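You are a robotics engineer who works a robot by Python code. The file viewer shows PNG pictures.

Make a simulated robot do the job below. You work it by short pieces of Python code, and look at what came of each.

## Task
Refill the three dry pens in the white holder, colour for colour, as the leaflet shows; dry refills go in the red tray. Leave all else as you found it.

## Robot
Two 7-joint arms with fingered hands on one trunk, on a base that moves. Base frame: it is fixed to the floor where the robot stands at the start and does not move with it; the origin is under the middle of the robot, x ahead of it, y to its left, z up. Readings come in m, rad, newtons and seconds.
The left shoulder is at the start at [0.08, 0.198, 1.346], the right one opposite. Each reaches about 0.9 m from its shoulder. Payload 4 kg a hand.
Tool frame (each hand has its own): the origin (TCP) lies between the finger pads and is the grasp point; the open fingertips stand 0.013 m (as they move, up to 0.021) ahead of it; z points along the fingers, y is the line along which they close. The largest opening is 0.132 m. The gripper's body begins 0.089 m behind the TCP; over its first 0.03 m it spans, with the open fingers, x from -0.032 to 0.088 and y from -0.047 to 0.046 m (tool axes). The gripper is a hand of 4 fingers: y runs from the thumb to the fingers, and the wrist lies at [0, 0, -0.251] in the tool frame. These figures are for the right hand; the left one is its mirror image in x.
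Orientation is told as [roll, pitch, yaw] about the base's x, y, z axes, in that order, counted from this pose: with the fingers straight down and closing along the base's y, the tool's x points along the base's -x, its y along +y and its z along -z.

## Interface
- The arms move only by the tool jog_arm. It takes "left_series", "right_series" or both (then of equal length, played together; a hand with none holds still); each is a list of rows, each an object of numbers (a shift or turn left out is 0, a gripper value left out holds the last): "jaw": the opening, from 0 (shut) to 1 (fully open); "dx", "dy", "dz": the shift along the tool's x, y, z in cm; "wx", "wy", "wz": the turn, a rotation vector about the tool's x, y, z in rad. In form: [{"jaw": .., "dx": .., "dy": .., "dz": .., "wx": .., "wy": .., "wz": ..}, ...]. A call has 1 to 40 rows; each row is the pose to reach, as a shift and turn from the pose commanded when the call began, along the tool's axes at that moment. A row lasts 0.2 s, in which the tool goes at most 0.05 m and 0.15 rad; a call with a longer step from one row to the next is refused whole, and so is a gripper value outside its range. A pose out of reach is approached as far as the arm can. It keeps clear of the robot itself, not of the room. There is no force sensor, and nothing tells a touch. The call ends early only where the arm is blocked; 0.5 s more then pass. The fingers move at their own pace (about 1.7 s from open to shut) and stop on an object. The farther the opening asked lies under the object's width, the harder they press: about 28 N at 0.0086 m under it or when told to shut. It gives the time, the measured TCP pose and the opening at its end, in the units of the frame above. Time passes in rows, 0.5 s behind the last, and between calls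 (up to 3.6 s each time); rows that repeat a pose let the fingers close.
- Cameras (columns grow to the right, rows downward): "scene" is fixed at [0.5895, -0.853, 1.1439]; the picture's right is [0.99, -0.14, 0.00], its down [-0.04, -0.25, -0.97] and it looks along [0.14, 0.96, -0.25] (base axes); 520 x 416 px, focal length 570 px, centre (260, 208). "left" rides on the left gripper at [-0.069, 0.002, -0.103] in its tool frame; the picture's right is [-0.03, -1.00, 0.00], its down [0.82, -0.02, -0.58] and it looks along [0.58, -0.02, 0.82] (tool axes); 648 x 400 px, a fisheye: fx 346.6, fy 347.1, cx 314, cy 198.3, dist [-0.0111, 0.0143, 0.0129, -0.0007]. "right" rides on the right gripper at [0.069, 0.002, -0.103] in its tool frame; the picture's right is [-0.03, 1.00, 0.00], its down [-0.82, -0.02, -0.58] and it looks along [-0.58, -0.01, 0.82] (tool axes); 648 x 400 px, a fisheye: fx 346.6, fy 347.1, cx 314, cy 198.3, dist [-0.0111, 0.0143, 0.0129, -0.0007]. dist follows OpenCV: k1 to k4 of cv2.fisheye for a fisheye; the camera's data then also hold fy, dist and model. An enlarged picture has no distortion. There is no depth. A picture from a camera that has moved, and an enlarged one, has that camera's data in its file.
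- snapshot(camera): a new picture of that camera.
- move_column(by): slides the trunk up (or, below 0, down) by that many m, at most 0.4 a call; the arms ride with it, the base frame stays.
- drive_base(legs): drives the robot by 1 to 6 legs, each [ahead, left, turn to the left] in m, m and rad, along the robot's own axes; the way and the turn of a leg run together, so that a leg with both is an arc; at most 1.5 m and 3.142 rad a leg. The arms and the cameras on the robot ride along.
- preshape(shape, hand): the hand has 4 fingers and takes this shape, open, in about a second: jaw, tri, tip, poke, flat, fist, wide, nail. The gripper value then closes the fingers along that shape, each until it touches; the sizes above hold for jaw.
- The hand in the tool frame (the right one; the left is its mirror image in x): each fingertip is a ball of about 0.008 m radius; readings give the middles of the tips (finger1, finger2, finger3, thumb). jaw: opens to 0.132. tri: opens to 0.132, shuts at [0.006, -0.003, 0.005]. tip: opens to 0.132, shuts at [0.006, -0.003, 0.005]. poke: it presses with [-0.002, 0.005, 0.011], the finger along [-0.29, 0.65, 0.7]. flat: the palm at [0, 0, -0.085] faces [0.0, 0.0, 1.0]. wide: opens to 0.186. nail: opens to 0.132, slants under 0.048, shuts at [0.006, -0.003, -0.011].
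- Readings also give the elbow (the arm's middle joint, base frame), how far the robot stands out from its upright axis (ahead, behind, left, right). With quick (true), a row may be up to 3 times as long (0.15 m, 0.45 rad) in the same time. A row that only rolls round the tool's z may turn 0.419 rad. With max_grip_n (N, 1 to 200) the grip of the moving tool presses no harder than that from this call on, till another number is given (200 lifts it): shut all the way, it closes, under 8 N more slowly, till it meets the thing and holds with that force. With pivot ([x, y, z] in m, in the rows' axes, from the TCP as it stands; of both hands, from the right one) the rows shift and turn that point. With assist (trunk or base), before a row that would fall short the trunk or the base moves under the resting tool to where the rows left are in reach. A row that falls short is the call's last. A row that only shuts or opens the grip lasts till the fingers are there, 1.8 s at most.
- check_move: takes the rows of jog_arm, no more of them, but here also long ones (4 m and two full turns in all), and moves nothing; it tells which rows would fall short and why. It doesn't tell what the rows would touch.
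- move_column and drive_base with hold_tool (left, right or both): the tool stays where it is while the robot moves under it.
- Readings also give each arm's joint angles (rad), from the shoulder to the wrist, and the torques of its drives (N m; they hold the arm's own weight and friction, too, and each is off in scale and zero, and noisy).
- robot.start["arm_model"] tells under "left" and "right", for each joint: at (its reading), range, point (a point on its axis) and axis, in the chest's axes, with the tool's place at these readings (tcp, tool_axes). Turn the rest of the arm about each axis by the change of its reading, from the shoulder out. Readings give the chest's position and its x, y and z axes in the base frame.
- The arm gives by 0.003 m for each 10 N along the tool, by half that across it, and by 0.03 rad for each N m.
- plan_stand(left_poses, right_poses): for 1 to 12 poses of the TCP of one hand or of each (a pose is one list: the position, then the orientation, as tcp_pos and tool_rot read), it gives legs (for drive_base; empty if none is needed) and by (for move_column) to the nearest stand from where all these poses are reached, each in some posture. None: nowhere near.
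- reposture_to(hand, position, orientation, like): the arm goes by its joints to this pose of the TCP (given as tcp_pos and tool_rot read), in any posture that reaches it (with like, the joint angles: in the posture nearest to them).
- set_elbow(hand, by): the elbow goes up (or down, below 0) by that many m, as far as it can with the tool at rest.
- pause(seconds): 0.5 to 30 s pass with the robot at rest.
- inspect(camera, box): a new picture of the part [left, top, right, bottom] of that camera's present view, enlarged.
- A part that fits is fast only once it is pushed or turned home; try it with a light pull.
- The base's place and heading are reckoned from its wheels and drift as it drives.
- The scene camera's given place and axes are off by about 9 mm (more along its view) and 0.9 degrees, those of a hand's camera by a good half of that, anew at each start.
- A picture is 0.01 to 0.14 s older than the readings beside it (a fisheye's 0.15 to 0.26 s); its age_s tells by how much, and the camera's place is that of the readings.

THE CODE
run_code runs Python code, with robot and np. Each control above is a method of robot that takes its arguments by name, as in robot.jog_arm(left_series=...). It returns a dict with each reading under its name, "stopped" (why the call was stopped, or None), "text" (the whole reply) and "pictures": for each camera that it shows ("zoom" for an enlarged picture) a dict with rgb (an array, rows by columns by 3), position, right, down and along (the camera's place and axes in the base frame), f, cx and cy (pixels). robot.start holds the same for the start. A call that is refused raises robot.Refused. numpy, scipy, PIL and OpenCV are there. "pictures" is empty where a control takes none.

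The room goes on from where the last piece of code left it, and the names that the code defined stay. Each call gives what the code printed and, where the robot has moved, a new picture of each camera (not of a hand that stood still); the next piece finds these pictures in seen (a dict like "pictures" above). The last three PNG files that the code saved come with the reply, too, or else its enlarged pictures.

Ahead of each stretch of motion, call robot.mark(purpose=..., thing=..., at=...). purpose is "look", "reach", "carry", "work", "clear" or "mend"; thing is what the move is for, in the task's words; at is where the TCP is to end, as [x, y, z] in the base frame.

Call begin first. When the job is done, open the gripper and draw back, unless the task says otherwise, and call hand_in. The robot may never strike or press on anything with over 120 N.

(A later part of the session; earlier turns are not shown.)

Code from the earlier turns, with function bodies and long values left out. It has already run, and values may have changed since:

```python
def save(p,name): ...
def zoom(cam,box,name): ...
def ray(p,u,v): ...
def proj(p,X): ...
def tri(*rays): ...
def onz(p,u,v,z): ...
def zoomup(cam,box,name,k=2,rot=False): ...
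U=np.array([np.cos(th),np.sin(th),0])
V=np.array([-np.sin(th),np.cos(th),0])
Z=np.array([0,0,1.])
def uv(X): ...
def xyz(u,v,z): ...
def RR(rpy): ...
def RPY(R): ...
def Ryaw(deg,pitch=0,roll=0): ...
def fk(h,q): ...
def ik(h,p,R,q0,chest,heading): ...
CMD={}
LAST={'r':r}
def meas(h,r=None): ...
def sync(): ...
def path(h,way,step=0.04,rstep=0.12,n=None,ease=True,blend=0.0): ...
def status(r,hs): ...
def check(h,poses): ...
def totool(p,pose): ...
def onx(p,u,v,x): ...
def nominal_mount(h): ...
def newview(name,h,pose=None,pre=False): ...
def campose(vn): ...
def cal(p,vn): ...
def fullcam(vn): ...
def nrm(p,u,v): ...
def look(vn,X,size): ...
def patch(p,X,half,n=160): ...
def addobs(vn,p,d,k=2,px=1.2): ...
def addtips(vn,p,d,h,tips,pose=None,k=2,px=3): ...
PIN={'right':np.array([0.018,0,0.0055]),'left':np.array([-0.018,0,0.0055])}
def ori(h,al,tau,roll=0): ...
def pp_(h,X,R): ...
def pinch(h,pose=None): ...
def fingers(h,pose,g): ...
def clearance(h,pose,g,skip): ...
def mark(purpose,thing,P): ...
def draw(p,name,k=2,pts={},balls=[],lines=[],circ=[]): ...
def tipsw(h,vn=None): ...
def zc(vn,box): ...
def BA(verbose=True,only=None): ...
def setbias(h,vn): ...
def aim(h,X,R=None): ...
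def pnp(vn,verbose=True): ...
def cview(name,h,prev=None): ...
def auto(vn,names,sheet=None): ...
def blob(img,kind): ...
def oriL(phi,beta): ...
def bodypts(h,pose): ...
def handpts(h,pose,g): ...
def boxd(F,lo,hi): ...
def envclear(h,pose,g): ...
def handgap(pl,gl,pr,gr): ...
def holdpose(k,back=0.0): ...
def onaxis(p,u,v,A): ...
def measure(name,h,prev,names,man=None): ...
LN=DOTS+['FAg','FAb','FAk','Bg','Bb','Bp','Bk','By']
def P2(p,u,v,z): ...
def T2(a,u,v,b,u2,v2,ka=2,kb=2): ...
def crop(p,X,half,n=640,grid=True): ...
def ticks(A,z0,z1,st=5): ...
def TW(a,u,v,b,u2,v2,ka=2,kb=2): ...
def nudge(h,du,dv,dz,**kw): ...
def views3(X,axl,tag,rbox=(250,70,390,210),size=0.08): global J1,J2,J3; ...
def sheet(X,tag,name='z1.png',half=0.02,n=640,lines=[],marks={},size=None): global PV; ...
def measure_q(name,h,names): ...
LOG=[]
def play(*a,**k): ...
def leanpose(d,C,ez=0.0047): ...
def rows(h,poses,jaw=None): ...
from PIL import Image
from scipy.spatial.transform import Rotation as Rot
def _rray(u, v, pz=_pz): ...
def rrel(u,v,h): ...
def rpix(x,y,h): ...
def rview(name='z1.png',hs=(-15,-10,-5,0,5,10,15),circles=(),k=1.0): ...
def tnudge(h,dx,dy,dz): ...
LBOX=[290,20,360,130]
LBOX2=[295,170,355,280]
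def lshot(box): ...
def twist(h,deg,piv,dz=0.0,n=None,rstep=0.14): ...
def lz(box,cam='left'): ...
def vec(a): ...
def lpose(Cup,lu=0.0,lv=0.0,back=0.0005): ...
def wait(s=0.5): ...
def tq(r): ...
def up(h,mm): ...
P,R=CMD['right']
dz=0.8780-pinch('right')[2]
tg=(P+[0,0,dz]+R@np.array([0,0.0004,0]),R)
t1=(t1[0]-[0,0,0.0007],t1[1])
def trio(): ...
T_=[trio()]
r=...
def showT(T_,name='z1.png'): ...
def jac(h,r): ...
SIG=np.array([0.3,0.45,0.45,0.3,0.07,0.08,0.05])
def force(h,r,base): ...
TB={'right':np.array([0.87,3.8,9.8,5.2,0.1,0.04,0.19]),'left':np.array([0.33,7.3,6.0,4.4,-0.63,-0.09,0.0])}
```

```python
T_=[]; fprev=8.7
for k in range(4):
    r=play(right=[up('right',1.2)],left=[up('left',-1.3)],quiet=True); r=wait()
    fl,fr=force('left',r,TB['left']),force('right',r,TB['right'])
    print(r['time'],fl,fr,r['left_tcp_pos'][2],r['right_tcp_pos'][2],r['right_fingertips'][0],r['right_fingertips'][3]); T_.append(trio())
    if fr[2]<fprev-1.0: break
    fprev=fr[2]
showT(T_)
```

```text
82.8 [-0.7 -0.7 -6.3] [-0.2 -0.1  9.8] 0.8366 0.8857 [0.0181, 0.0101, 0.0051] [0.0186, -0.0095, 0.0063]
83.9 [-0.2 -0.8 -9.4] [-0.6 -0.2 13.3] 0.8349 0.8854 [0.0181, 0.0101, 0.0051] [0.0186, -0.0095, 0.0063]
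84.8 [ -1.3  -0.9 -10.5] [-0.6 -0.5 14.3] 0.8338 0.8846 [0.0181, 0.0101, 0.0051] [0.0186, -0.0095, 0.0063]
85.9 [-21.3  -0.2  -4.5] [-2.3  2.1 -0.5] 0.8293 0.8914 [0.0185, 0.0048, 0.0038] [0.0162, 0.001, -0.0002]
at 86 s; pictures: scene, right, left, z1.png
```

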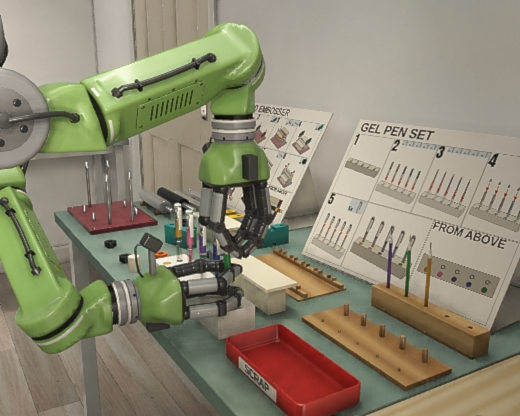

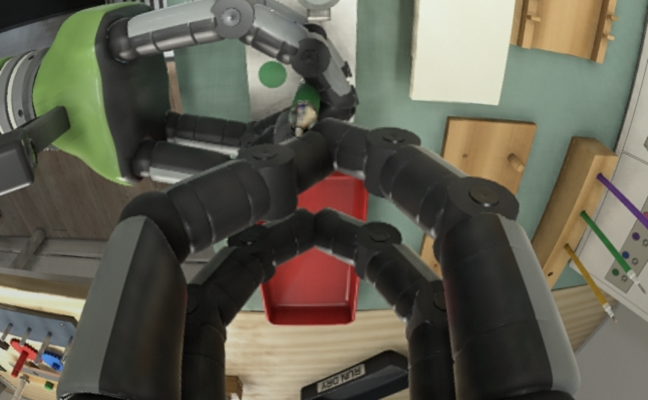

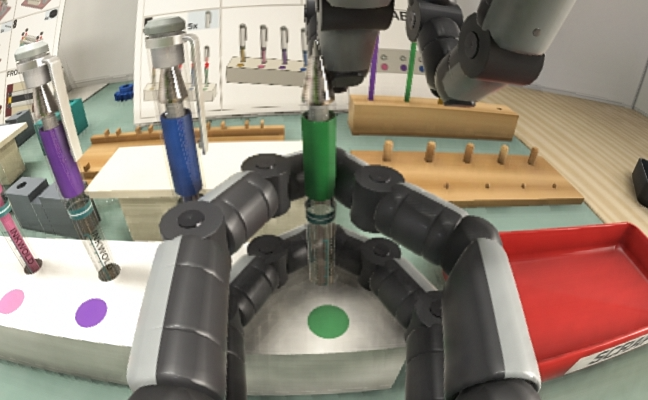

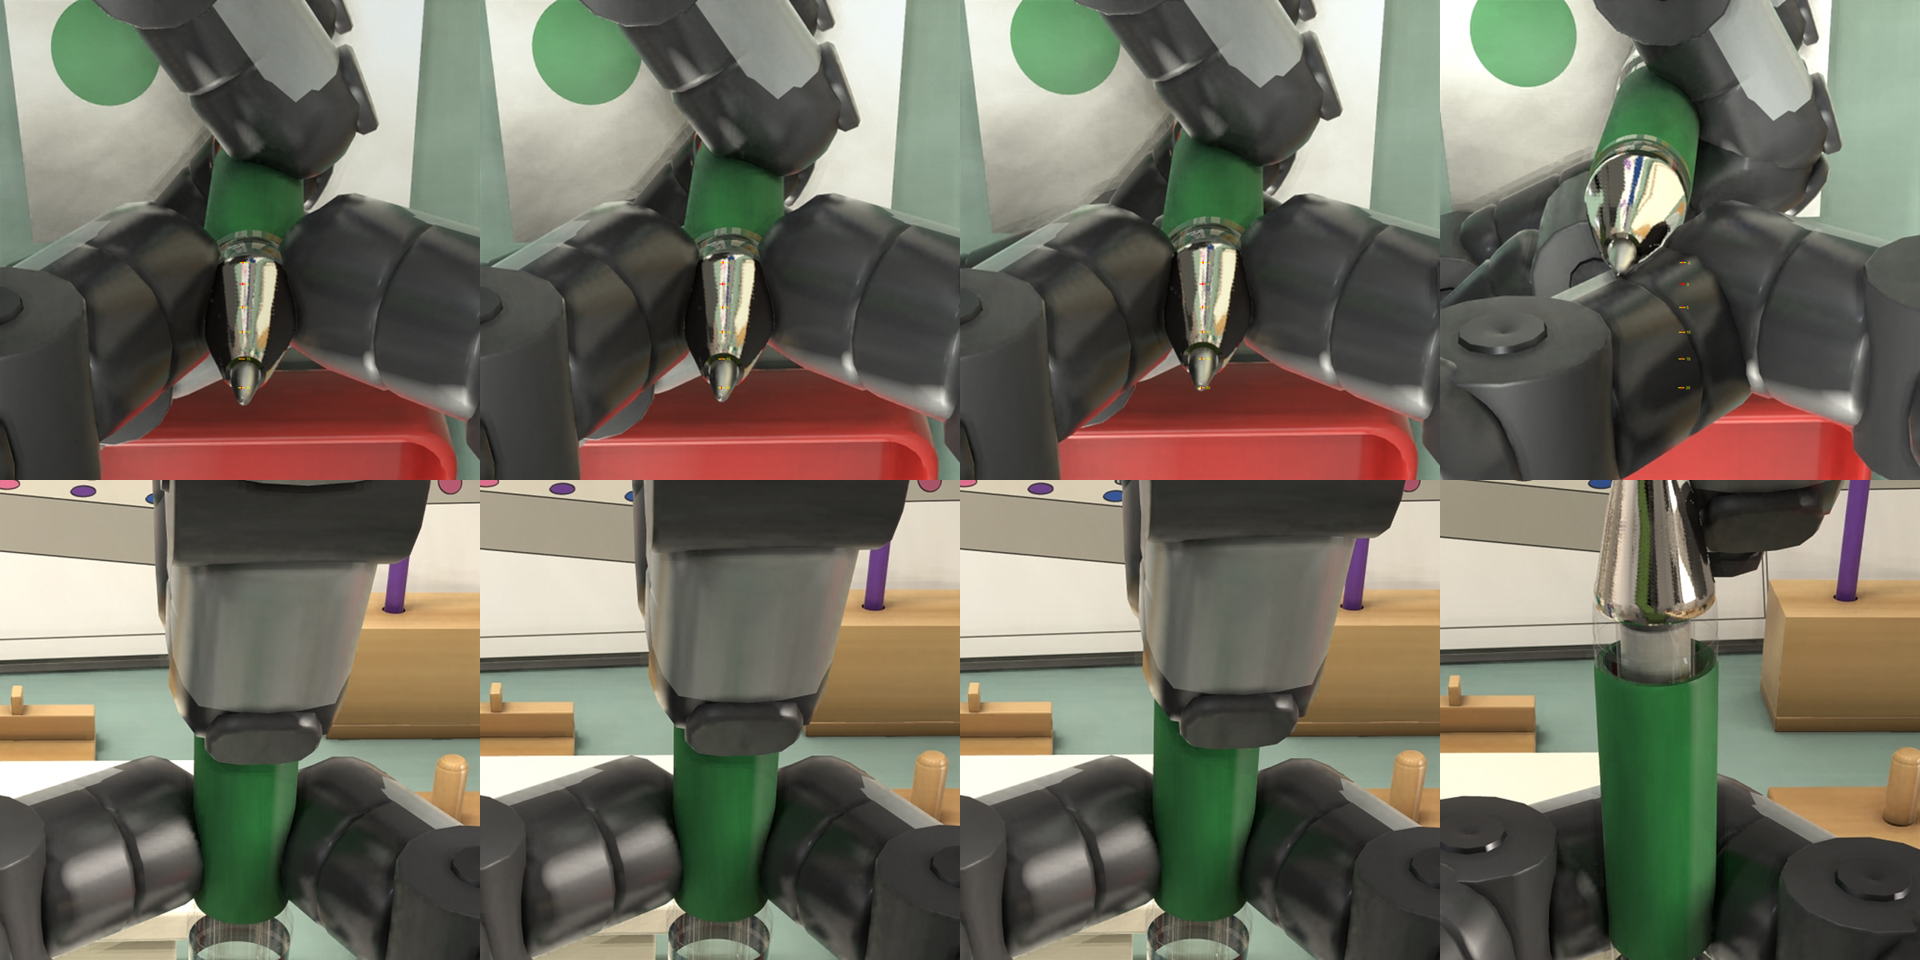

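```python
lp=lpose(xyz(0.5818,-0.3220,0.8525),-0.056,0.0,back=-0.0005)
rp=up('right',20)
mark('mend','green pen barrel',lp[0])
lposes=[CMD['left']]*1+path('left',[lp],n=3)
rposes=[CMD['right']]*1+path('right',[rp],n=3)
r=play(left=lposes,right=rposes,ljaw=0.15,rjaw=0.135); r=wait()
print(force('left',r,TB['left']),force('right',r,TB['right']))
measure('L','left',None,LN)
sheet(xyz(0.5818,-0.3220,0.866),'t9','z1.png',half=0.035,marks={'c':xyz(0.5818,-0.3220,0.8525)})
g=lz([285,40,365,125]); Image.fromarray(g['rgb']).resize((972,972),Image.LANCZOS).save('z2.png')
```

```text
left t 88.0 uvz [ 0.5761 -0.3214  0.8337] err mm(uvz) [-0.2  1.5  0.4] rot err [ 0.002 -0.001 -0.   ] gap 0.0222
  tips [[-0.0178, 0.0185, 0.0055], [0.0177, 0.0172, 0.0057], [0.0181, -0.0175, 0.0048], [-0.0187, -0.0172, 0.0051]] 
  q [-1.421, 0.133, 0.042, 0.773, 0.873, 1.738, 0.099] chest [0.2569, -0.1002, 1.3522]
right t 88.0 uvz [ 0.5808 -0.3397  0.9111] err mm(uvz) [-0.9 -0.2 -0.5] rot err [-0.    -0.008 -0.003] gap 0.0184
  tips [[0.0181, 0.0163, 0.005], [-0.0185, 0.0164, 0.0053], [-0.018, -0.0161, 0.0053], [0.0175, -0.0168, 0.0043]] 
  q [-0.185, -0.721, 1.257, 1.361, 2.21, 2.424, 2.375] chest [0.2569, -0.1002, 1.3522]
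[0.1 0.2 0.2] [0.2 0.1 0.1]
L auto ['dotg', 'dotp', 'dotk', 'FAb', 'FAk', 'Bb', 'Bp', 'Bk', 'By']
L e [-0.3  1.8  0.5  2.7  0.6  1.8] sd [0.1 0.1 0.2 1.1 0.5 0.4] res {'dotg': 0.4, 'dotp': 0.4, 'dotk': 0.6, 'FAb': 0.4, 'FAk': 0.2, 'Bb': 0.1, 'Bp': 0.3, 'Bk': 0.1, 'By': 0.3}
true pinch [ 0.5812 -0.3215  0.8521] minus cmd [0.4 1.7 0.5]
at 89 s; pictures: scene, right, left, z1.png, z2.png
```

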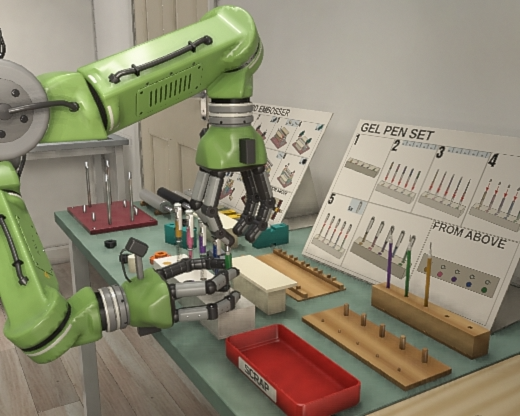

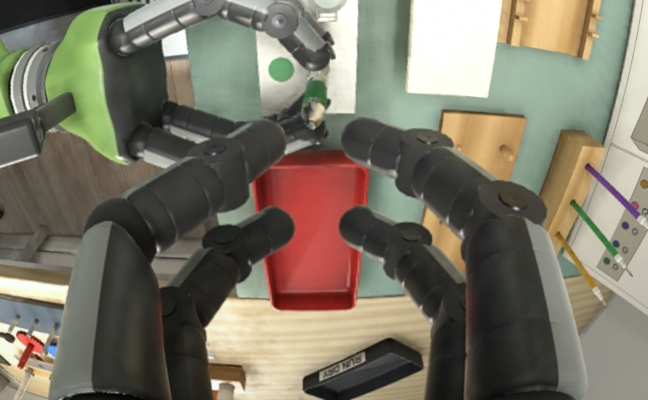

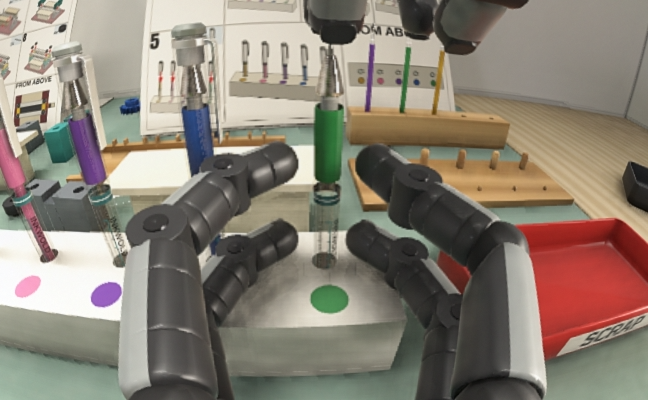

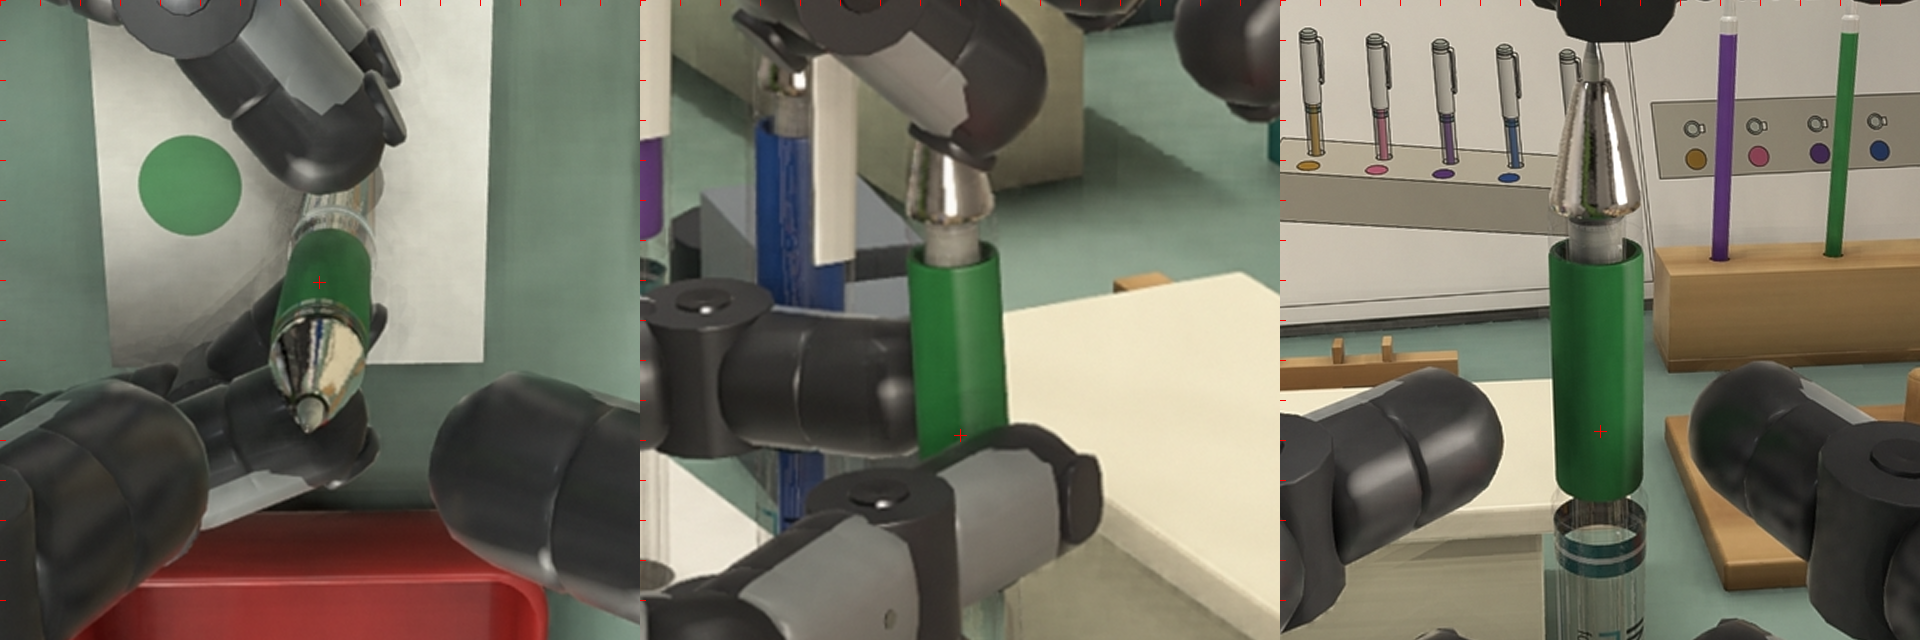

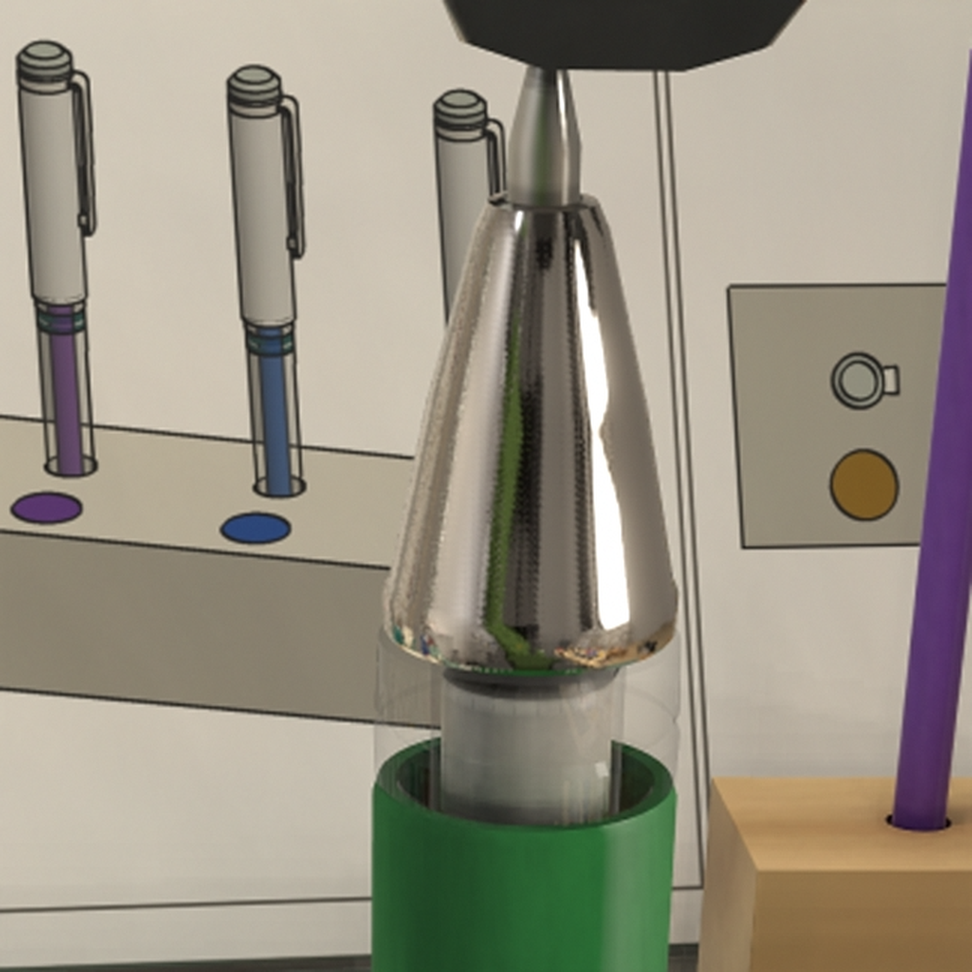

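```python
lp=lpose(xyz(0.5822,-0.3225,0.8525),-0.056,0.0,back=0.005)
mark('reach','green pen barrel',lp[0])
lposes=path('left',[lp],n=2)+[lp]
r=play(left=lposes,ljaw=[0.15,0.15,0],max_grip_n=14); r=wait()
print(force('left',r,TB['left']))
measure('L','left',None,LN)
X=xyz(0.5805,-0.3222,0.872)
sheet(X,'t9','z1.png',half=0.03,marks={'c':X})
```

```text
left t 90.5 uvz [ 0.5848 -0.321   0.8333] err mm(uvz) [ 2.6  2.3 -0. ] rot err [0.002 0.001 0.001] gap 0.0063
  tips [[-0.0177, 0.0111, 0.0061], [0.0178, 0.0092, 0.0058], [0.0182, -0.0124, 0.0047], [-0.0191, -0.0128, 0.0052]] 
  q [-1.396, 0.138, 0.04, 0.768, 0.869, 1.714, 0.115] chest [0.2569, -0.1001, 1.3522]
[-12.4   1.   -1.5]
L auto ['dotg', 'dotp', 'dotk', 'FAg', 'FAb', 'FAk', 'Bb', 'Bp', 'Bk', 'By']
L e [3.6 3.8 0.3 2.  1.1 3.1] sd [0.1 0.1 0.1 0.9 0.4 0.4] res {'dotg': 0.7, 'dotp': 0.5, 'dotk': 0.5, 'FAg': 0.6, 'FAb': 0.3, 'FAk': 0.1, 'Bb': 0.1, 'Bp': 0.4, 'Bk': 0.2, 'By': 0.3}
true pinch [ 0.5915 -0.3215  0.8519] minus cmd [4.8 2.2 0.3]
at 91 s; pictures: scene, left, z1.png
```

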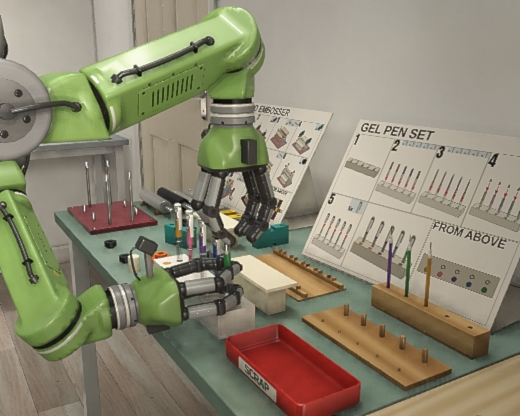

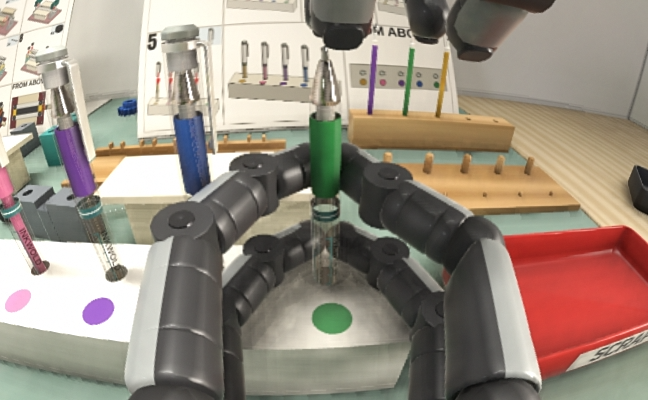

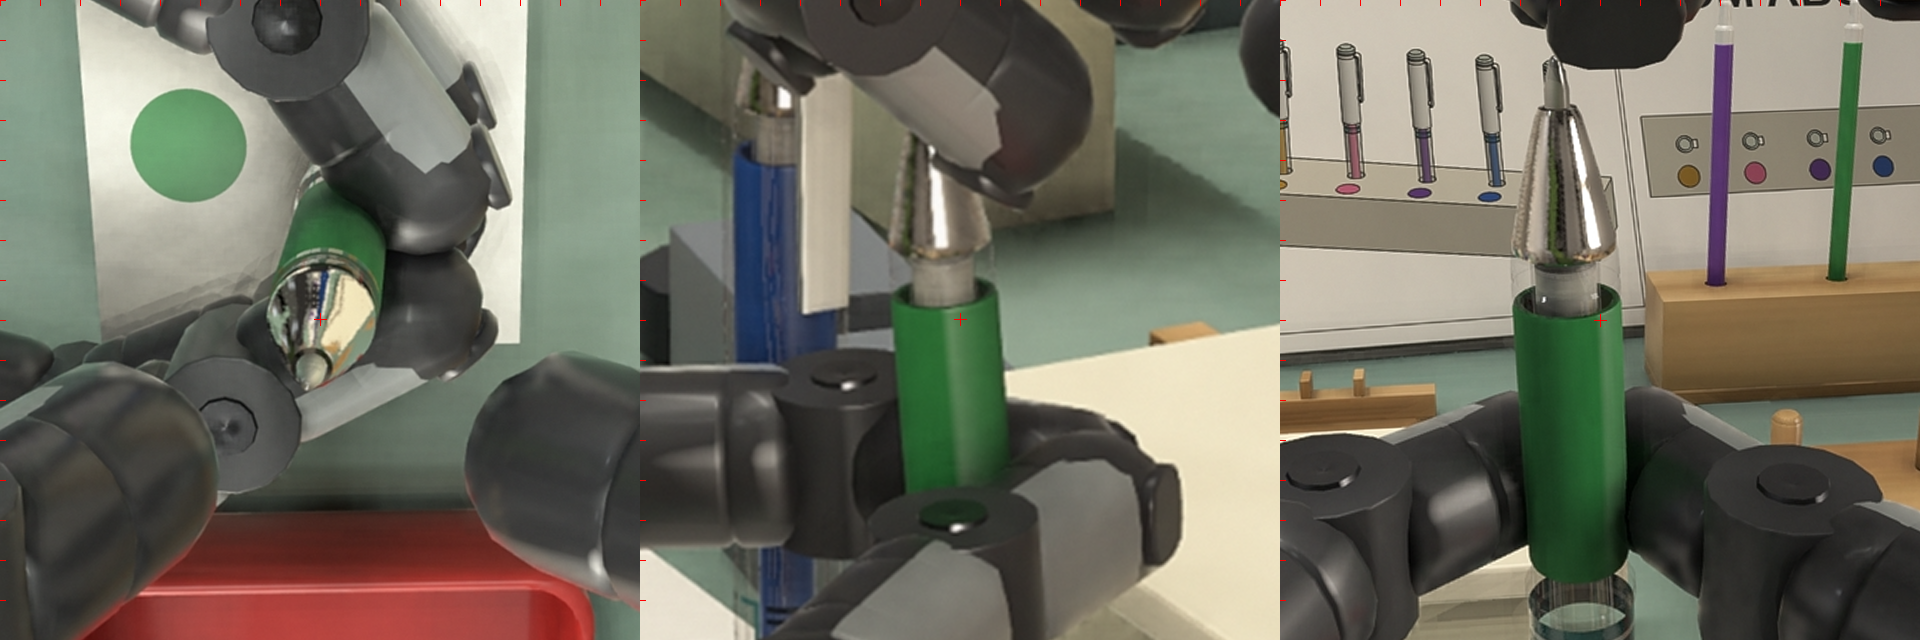

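```python
def axis(C,lu,lv):
    d=lu*U+lv*V+Z; return (np.array(C),d/np.linalg.norm(d))
AXG=axis(xyz(0.5802,-0.3187,0.8797),-0.057,0.043)
RB=np.array([-0.0012,-0.0012,-0.0003])
def rpose(AX,h,al,ey=0.0008,RB_=None):
    "right pose, pinch h (m) along the axis above its point, camera azimuth al"
    C,d=AX; RB_=RB if RB_ is None else RB_
    R=Rot.from_rotvec(np.cross(Z,d)).as_matrix()@ori('right',al,0)
    return pp_('right',C+h*d-vec(RB_)-R[:,1]*ey,R)
tg=rpose(AXG,0.006,-98); hv=rpose(AXG,0.024,-98)
poses=path('right',[hv,tg],n=6)
check('right',poses)
mark('reach','cone of the green pen',tg[0])
r=play(right=poses,rjaw=0.115); r=wait()
print(force('left',r,TB['left']),force('right',r,TB['right']))
rview('z2.png',circles=[(-6,4.6),(6.5,1.8)],k=0.7)
X=AXG[0]+0.006*AXG[1]
sheet(X,'t9','z1.png',half=0.016,marks={'c':X})
```

```text
every row is in reach
right fingertips at the last pose, as now bent (base frame): [[0.671, -0.086, 0.887], [0.666, -0.121, 0.887], [0.634, -0.117, 0.885], [0.639, -0.081, 0.884]]
right t 93.2 uvz [ 0.5681 -0.3342  0.8914] err mm(uvz) [-2.7 -1.3  0.3] rot err [ 0.     0.001 -0.005] gap 0.0165
  tips [[0.0181, 0.016, 0.0055], [-0.0181, 0.0155, 0.005], [-0.0177, -0.0146, 0.0054], [0.0195, -0.0163, 0.0048]] 
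  q [-0.257, -0.688, 1.021, 1.576, 2.196, 2.368, 2.99] chest [0.2615, -0.1001, 1.352]
[-15.1   1.1  -1.3] [-0.5 -0.5 -0.6]
at 94 s; pictures: scene, right, z2.png, z1.png
```

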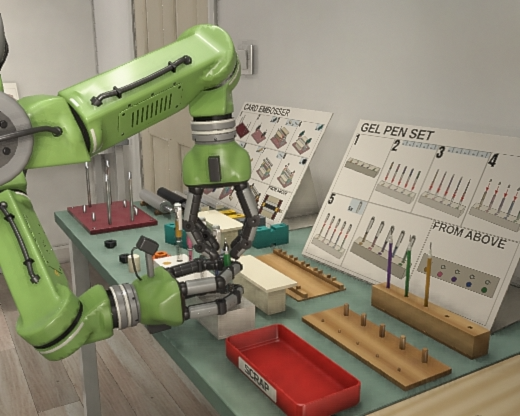

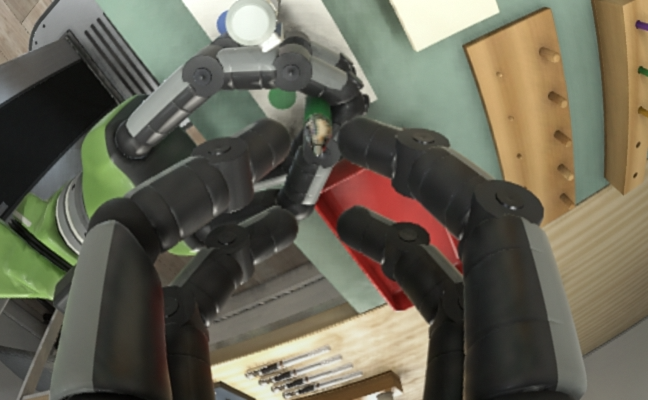

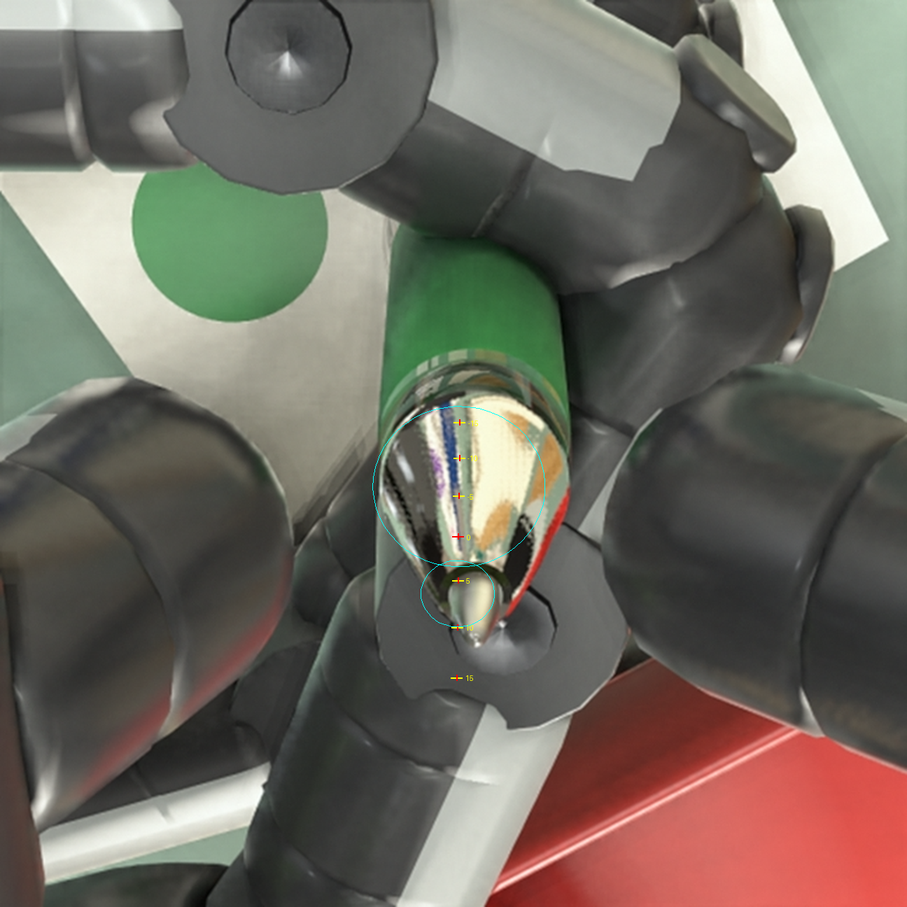

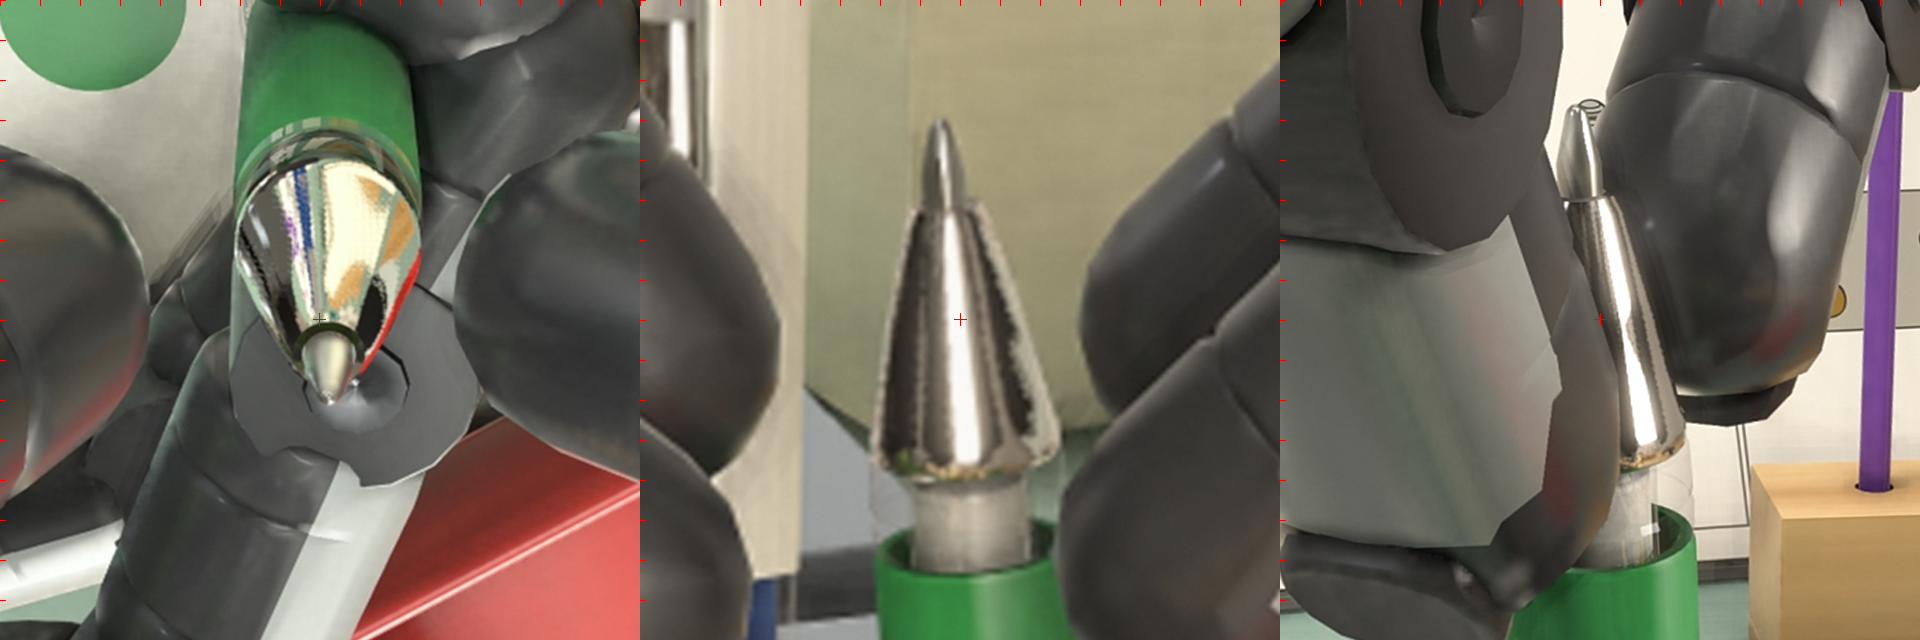

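```python
p=zoomup('right',[230,335,380,400],'z3.png')
SBOX=[207,233,250,267]
def sshot(box=SBOX): return robot.inspect(camera='scene',box=box)['pictures']['zoom']['rgb']
BASE={'s':sshot(),'l':lshot(LBOX),'l2':lshot(LBOX2)}
mark('work','cone of the green pen',rpose(AXG,0.006,-38)[0])
r=play(right=[CMD['right']],rjaw=0,max_grip_n=28,quiet=True); r=wait()
def trio():
    return [rview(None,k=0.4).resize((480,480)),Image.fromarray(lshot(LBOX2)).resize((480,480))]
def fo(r): 
    print(r['time'],'L',force('left',r,TB['left']),'R',force('right',r,TB['right']),'j7',r['right_joint torques'][6],'gap',r['right_finger_gap'],r['right_fingertips'][0],r['right_fingertips'][3])
fo(r); T_=[trio()]
al=-98
for k in range(1):
    poses=[rpose(AXG,0.006,al+d) for d in (5,12,17,20)]; al+=20
    r=play(right=poses,quiet=True); r=wait(); fo(r); T_.append(trio())
showT(T_)
```

```text
95.7 L [-15.    0.9  -1.3] R [ 1.4  1.7 -4. ] j7 0.19 gap 0.0023 [0.0176, 0.0077, 0.0038] [0.0185, -0.0062, 0.0039]
97.3 L [-14.9  -0.2  -1.5] R [-0.6 10.1 -4.8] j7 0.13 gap 0.0001 [0.0182, 0.0056, 0.004] [0.0159, 0.0005, 0.0007]
at 97 s; pictures: scene, right, z3.png, z1.png
```

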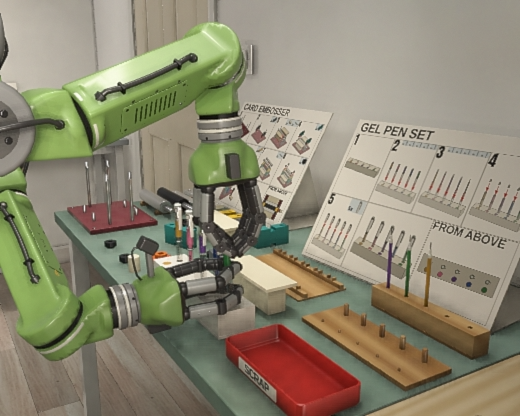

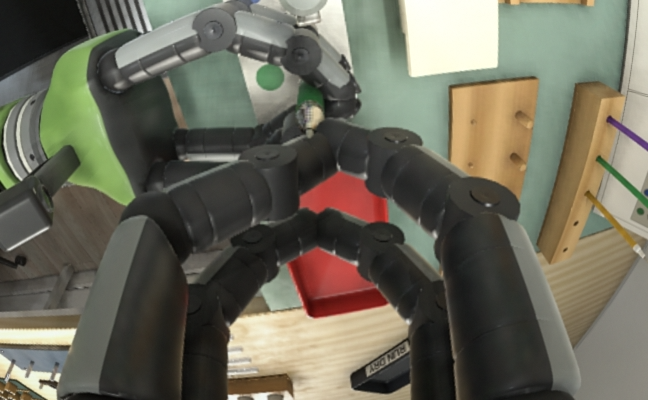

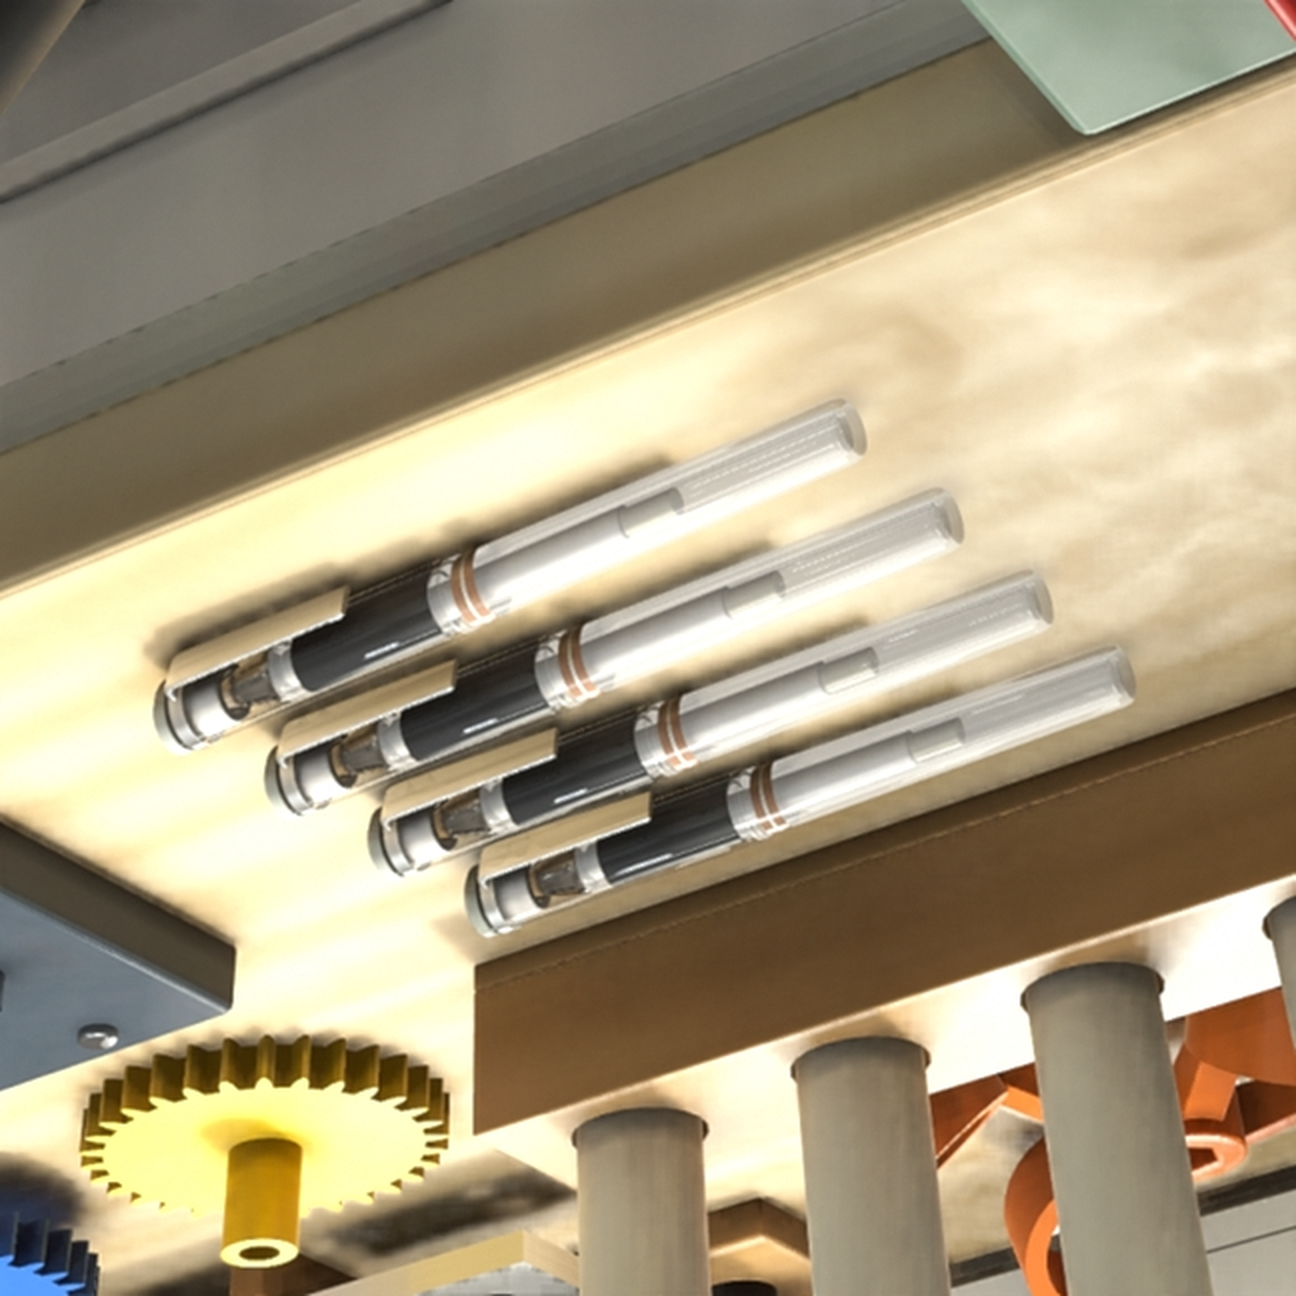

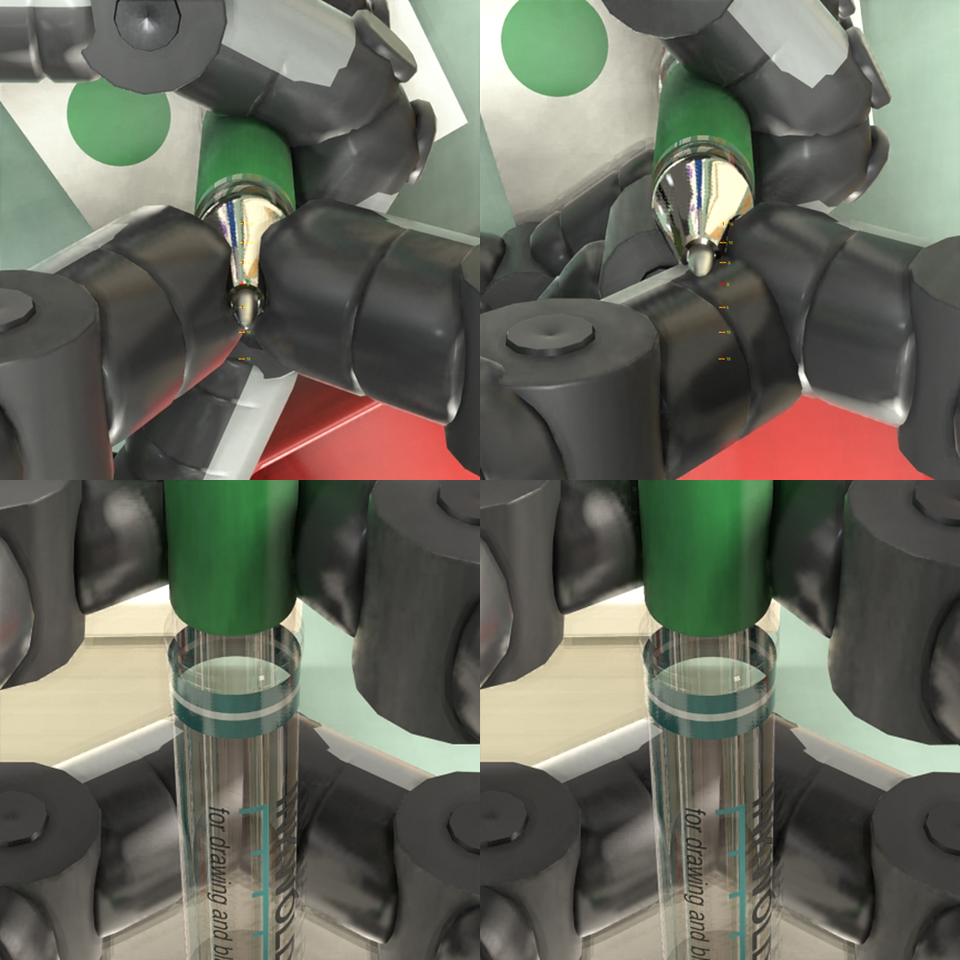

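```python
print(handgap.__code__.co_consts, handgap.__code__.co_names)
for hh in (0.03,0.05,0.06,0.07):
    po=rpose(AXG,hh,-98)
    print(hh,[handgap(CMD['left'],0.0,po,g) for g in (0.01,0.06,0.132)],clearance('right',po,0.132,'g'))
print(uv(CMD['left'][0]+CMD['left'][1]@np.array([-0.069,0,-0.103])))
p=zoomup('scene',[120,215,270,335],'z1.png')
```

```text
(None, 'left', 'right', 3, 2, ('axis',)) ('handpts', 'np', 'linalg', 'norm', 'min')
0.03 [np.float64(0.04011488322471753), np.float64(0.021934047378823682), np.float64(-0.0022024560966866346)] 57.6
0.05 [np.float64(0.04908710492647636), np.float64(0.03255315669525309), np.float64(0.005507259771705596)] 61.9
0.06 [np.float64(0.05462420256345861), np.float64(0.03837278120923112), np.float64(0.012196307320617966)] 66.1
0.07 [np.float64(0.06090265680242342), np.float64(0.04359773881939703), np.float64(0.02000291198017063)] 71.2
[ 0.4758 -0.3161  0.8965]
at 97 s; pictures: z1.png
```

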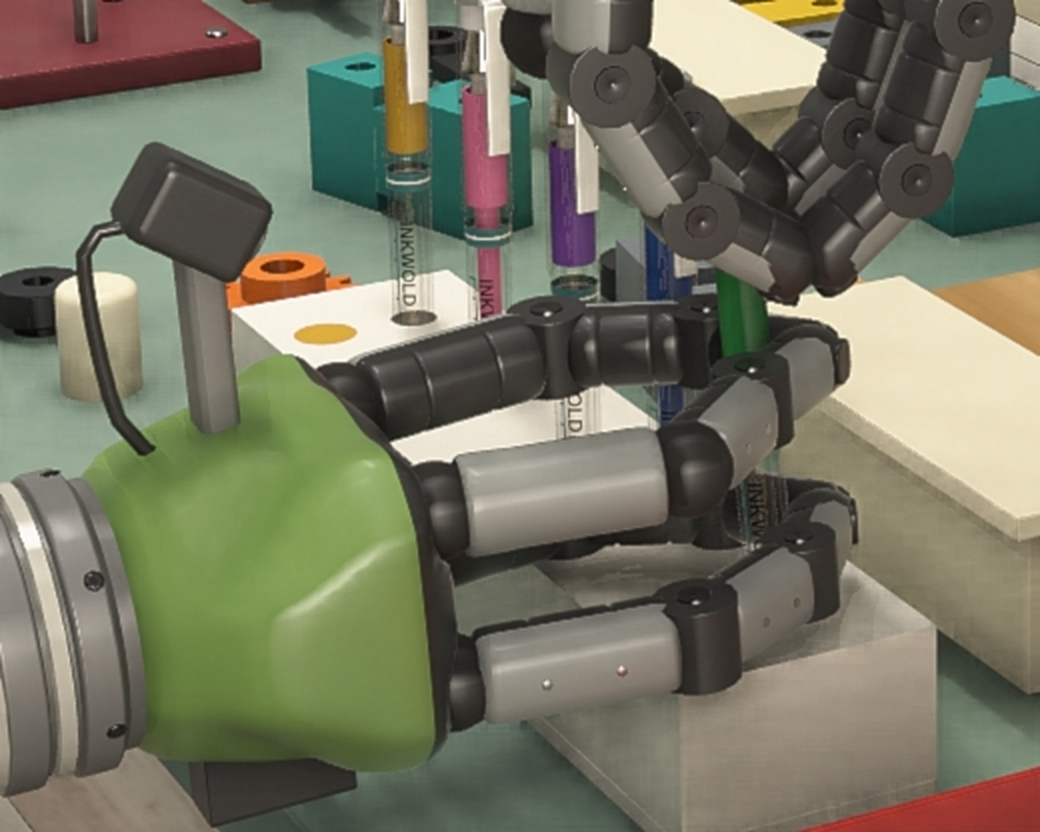

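```python
hv=rpose(AXG,0.068,-96)
mark('mend','cone of the green pen',hv[0])
poses=[CMD['right']]+path('right',[up('right',20),hv],n=5)
r=play(right=poses,rjaw=0.135)
r=robot.preshape(shape='nail',hand='right'); LAST['r']=r
print(r['time'],r['right_finger_gap'],r['right_fingertips'])
tg=rpose(AXG,0.040,-96)
poses=[CMD['right']]+path('right',[tg],n=3)
r=play(right=poses,rjaw=0.07,max_grip_n=14); r=wait()
print(r['right_finger_gap'],r['right_fingertips'])
p=zoomup('scene',[190,185,270,249],'z1.png')
rview('z2.png',k=0.7)
X=AXG[0]+0.045*AXG[1]
sheet(X,'t9','z3.png',half=0.035,marks={'c':X})
```

```text
right t 99.5 uvz [ 0.5671 -0.3312  0.9543] err mm(uvz) [-0.8 -0.6  1.3] rot err [ 0.004 -0.006 -0.004] gap 0.0177
  tips [[0.0179, 0.0172, 0.0048], [-0.0175, 0.0174, 0.005], [-0.0181, -0.016, 0.0052], [0.019, -0.0169, 0.0047]] 
  q [-0.269, -0.801, 1.288, 1.539, 2.016, 2.597, 2.787] chest [0.2601, -0.0999, 1.3527]
100.4 0.123 [[0.0174, 0.0733, 0.0058], [-0.0174, 0.0728, 0.006], [-0.018, -0.0736, 0.0057], [0.0189, -0.0727, 0.006]]
right t 104.0 uvz [ 0.5689 -0.332   0.9255] err mm(uvz) [-0.5 -0.2  0.5] rot err [ 0.002 -0.004 -0.002] gap 0.0091
  tips [[0.0175, 0.0127, -0.0114], [-0.0176, 0.0126, -0.0108], [-0.0178, -0.0124, -0.0113], [0.0176, -0.0119, -0.0112]] 
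  q [-0.264, -0.74, 1.15, 1.574, 2.091, 2.506, 2.854] chest [0.2602, -0.0999, 1.3527]
0.0091 [[0.0175, 0.0127, -0.0114], [-0.0176, 0.0126, -0.0108], [-0.0178, -0.0124, -0.0113], [0.0176, -0.0119, -0.0112]]
at 105 s; pictures: scene, right, z1.png, z2.png, z3.png
```

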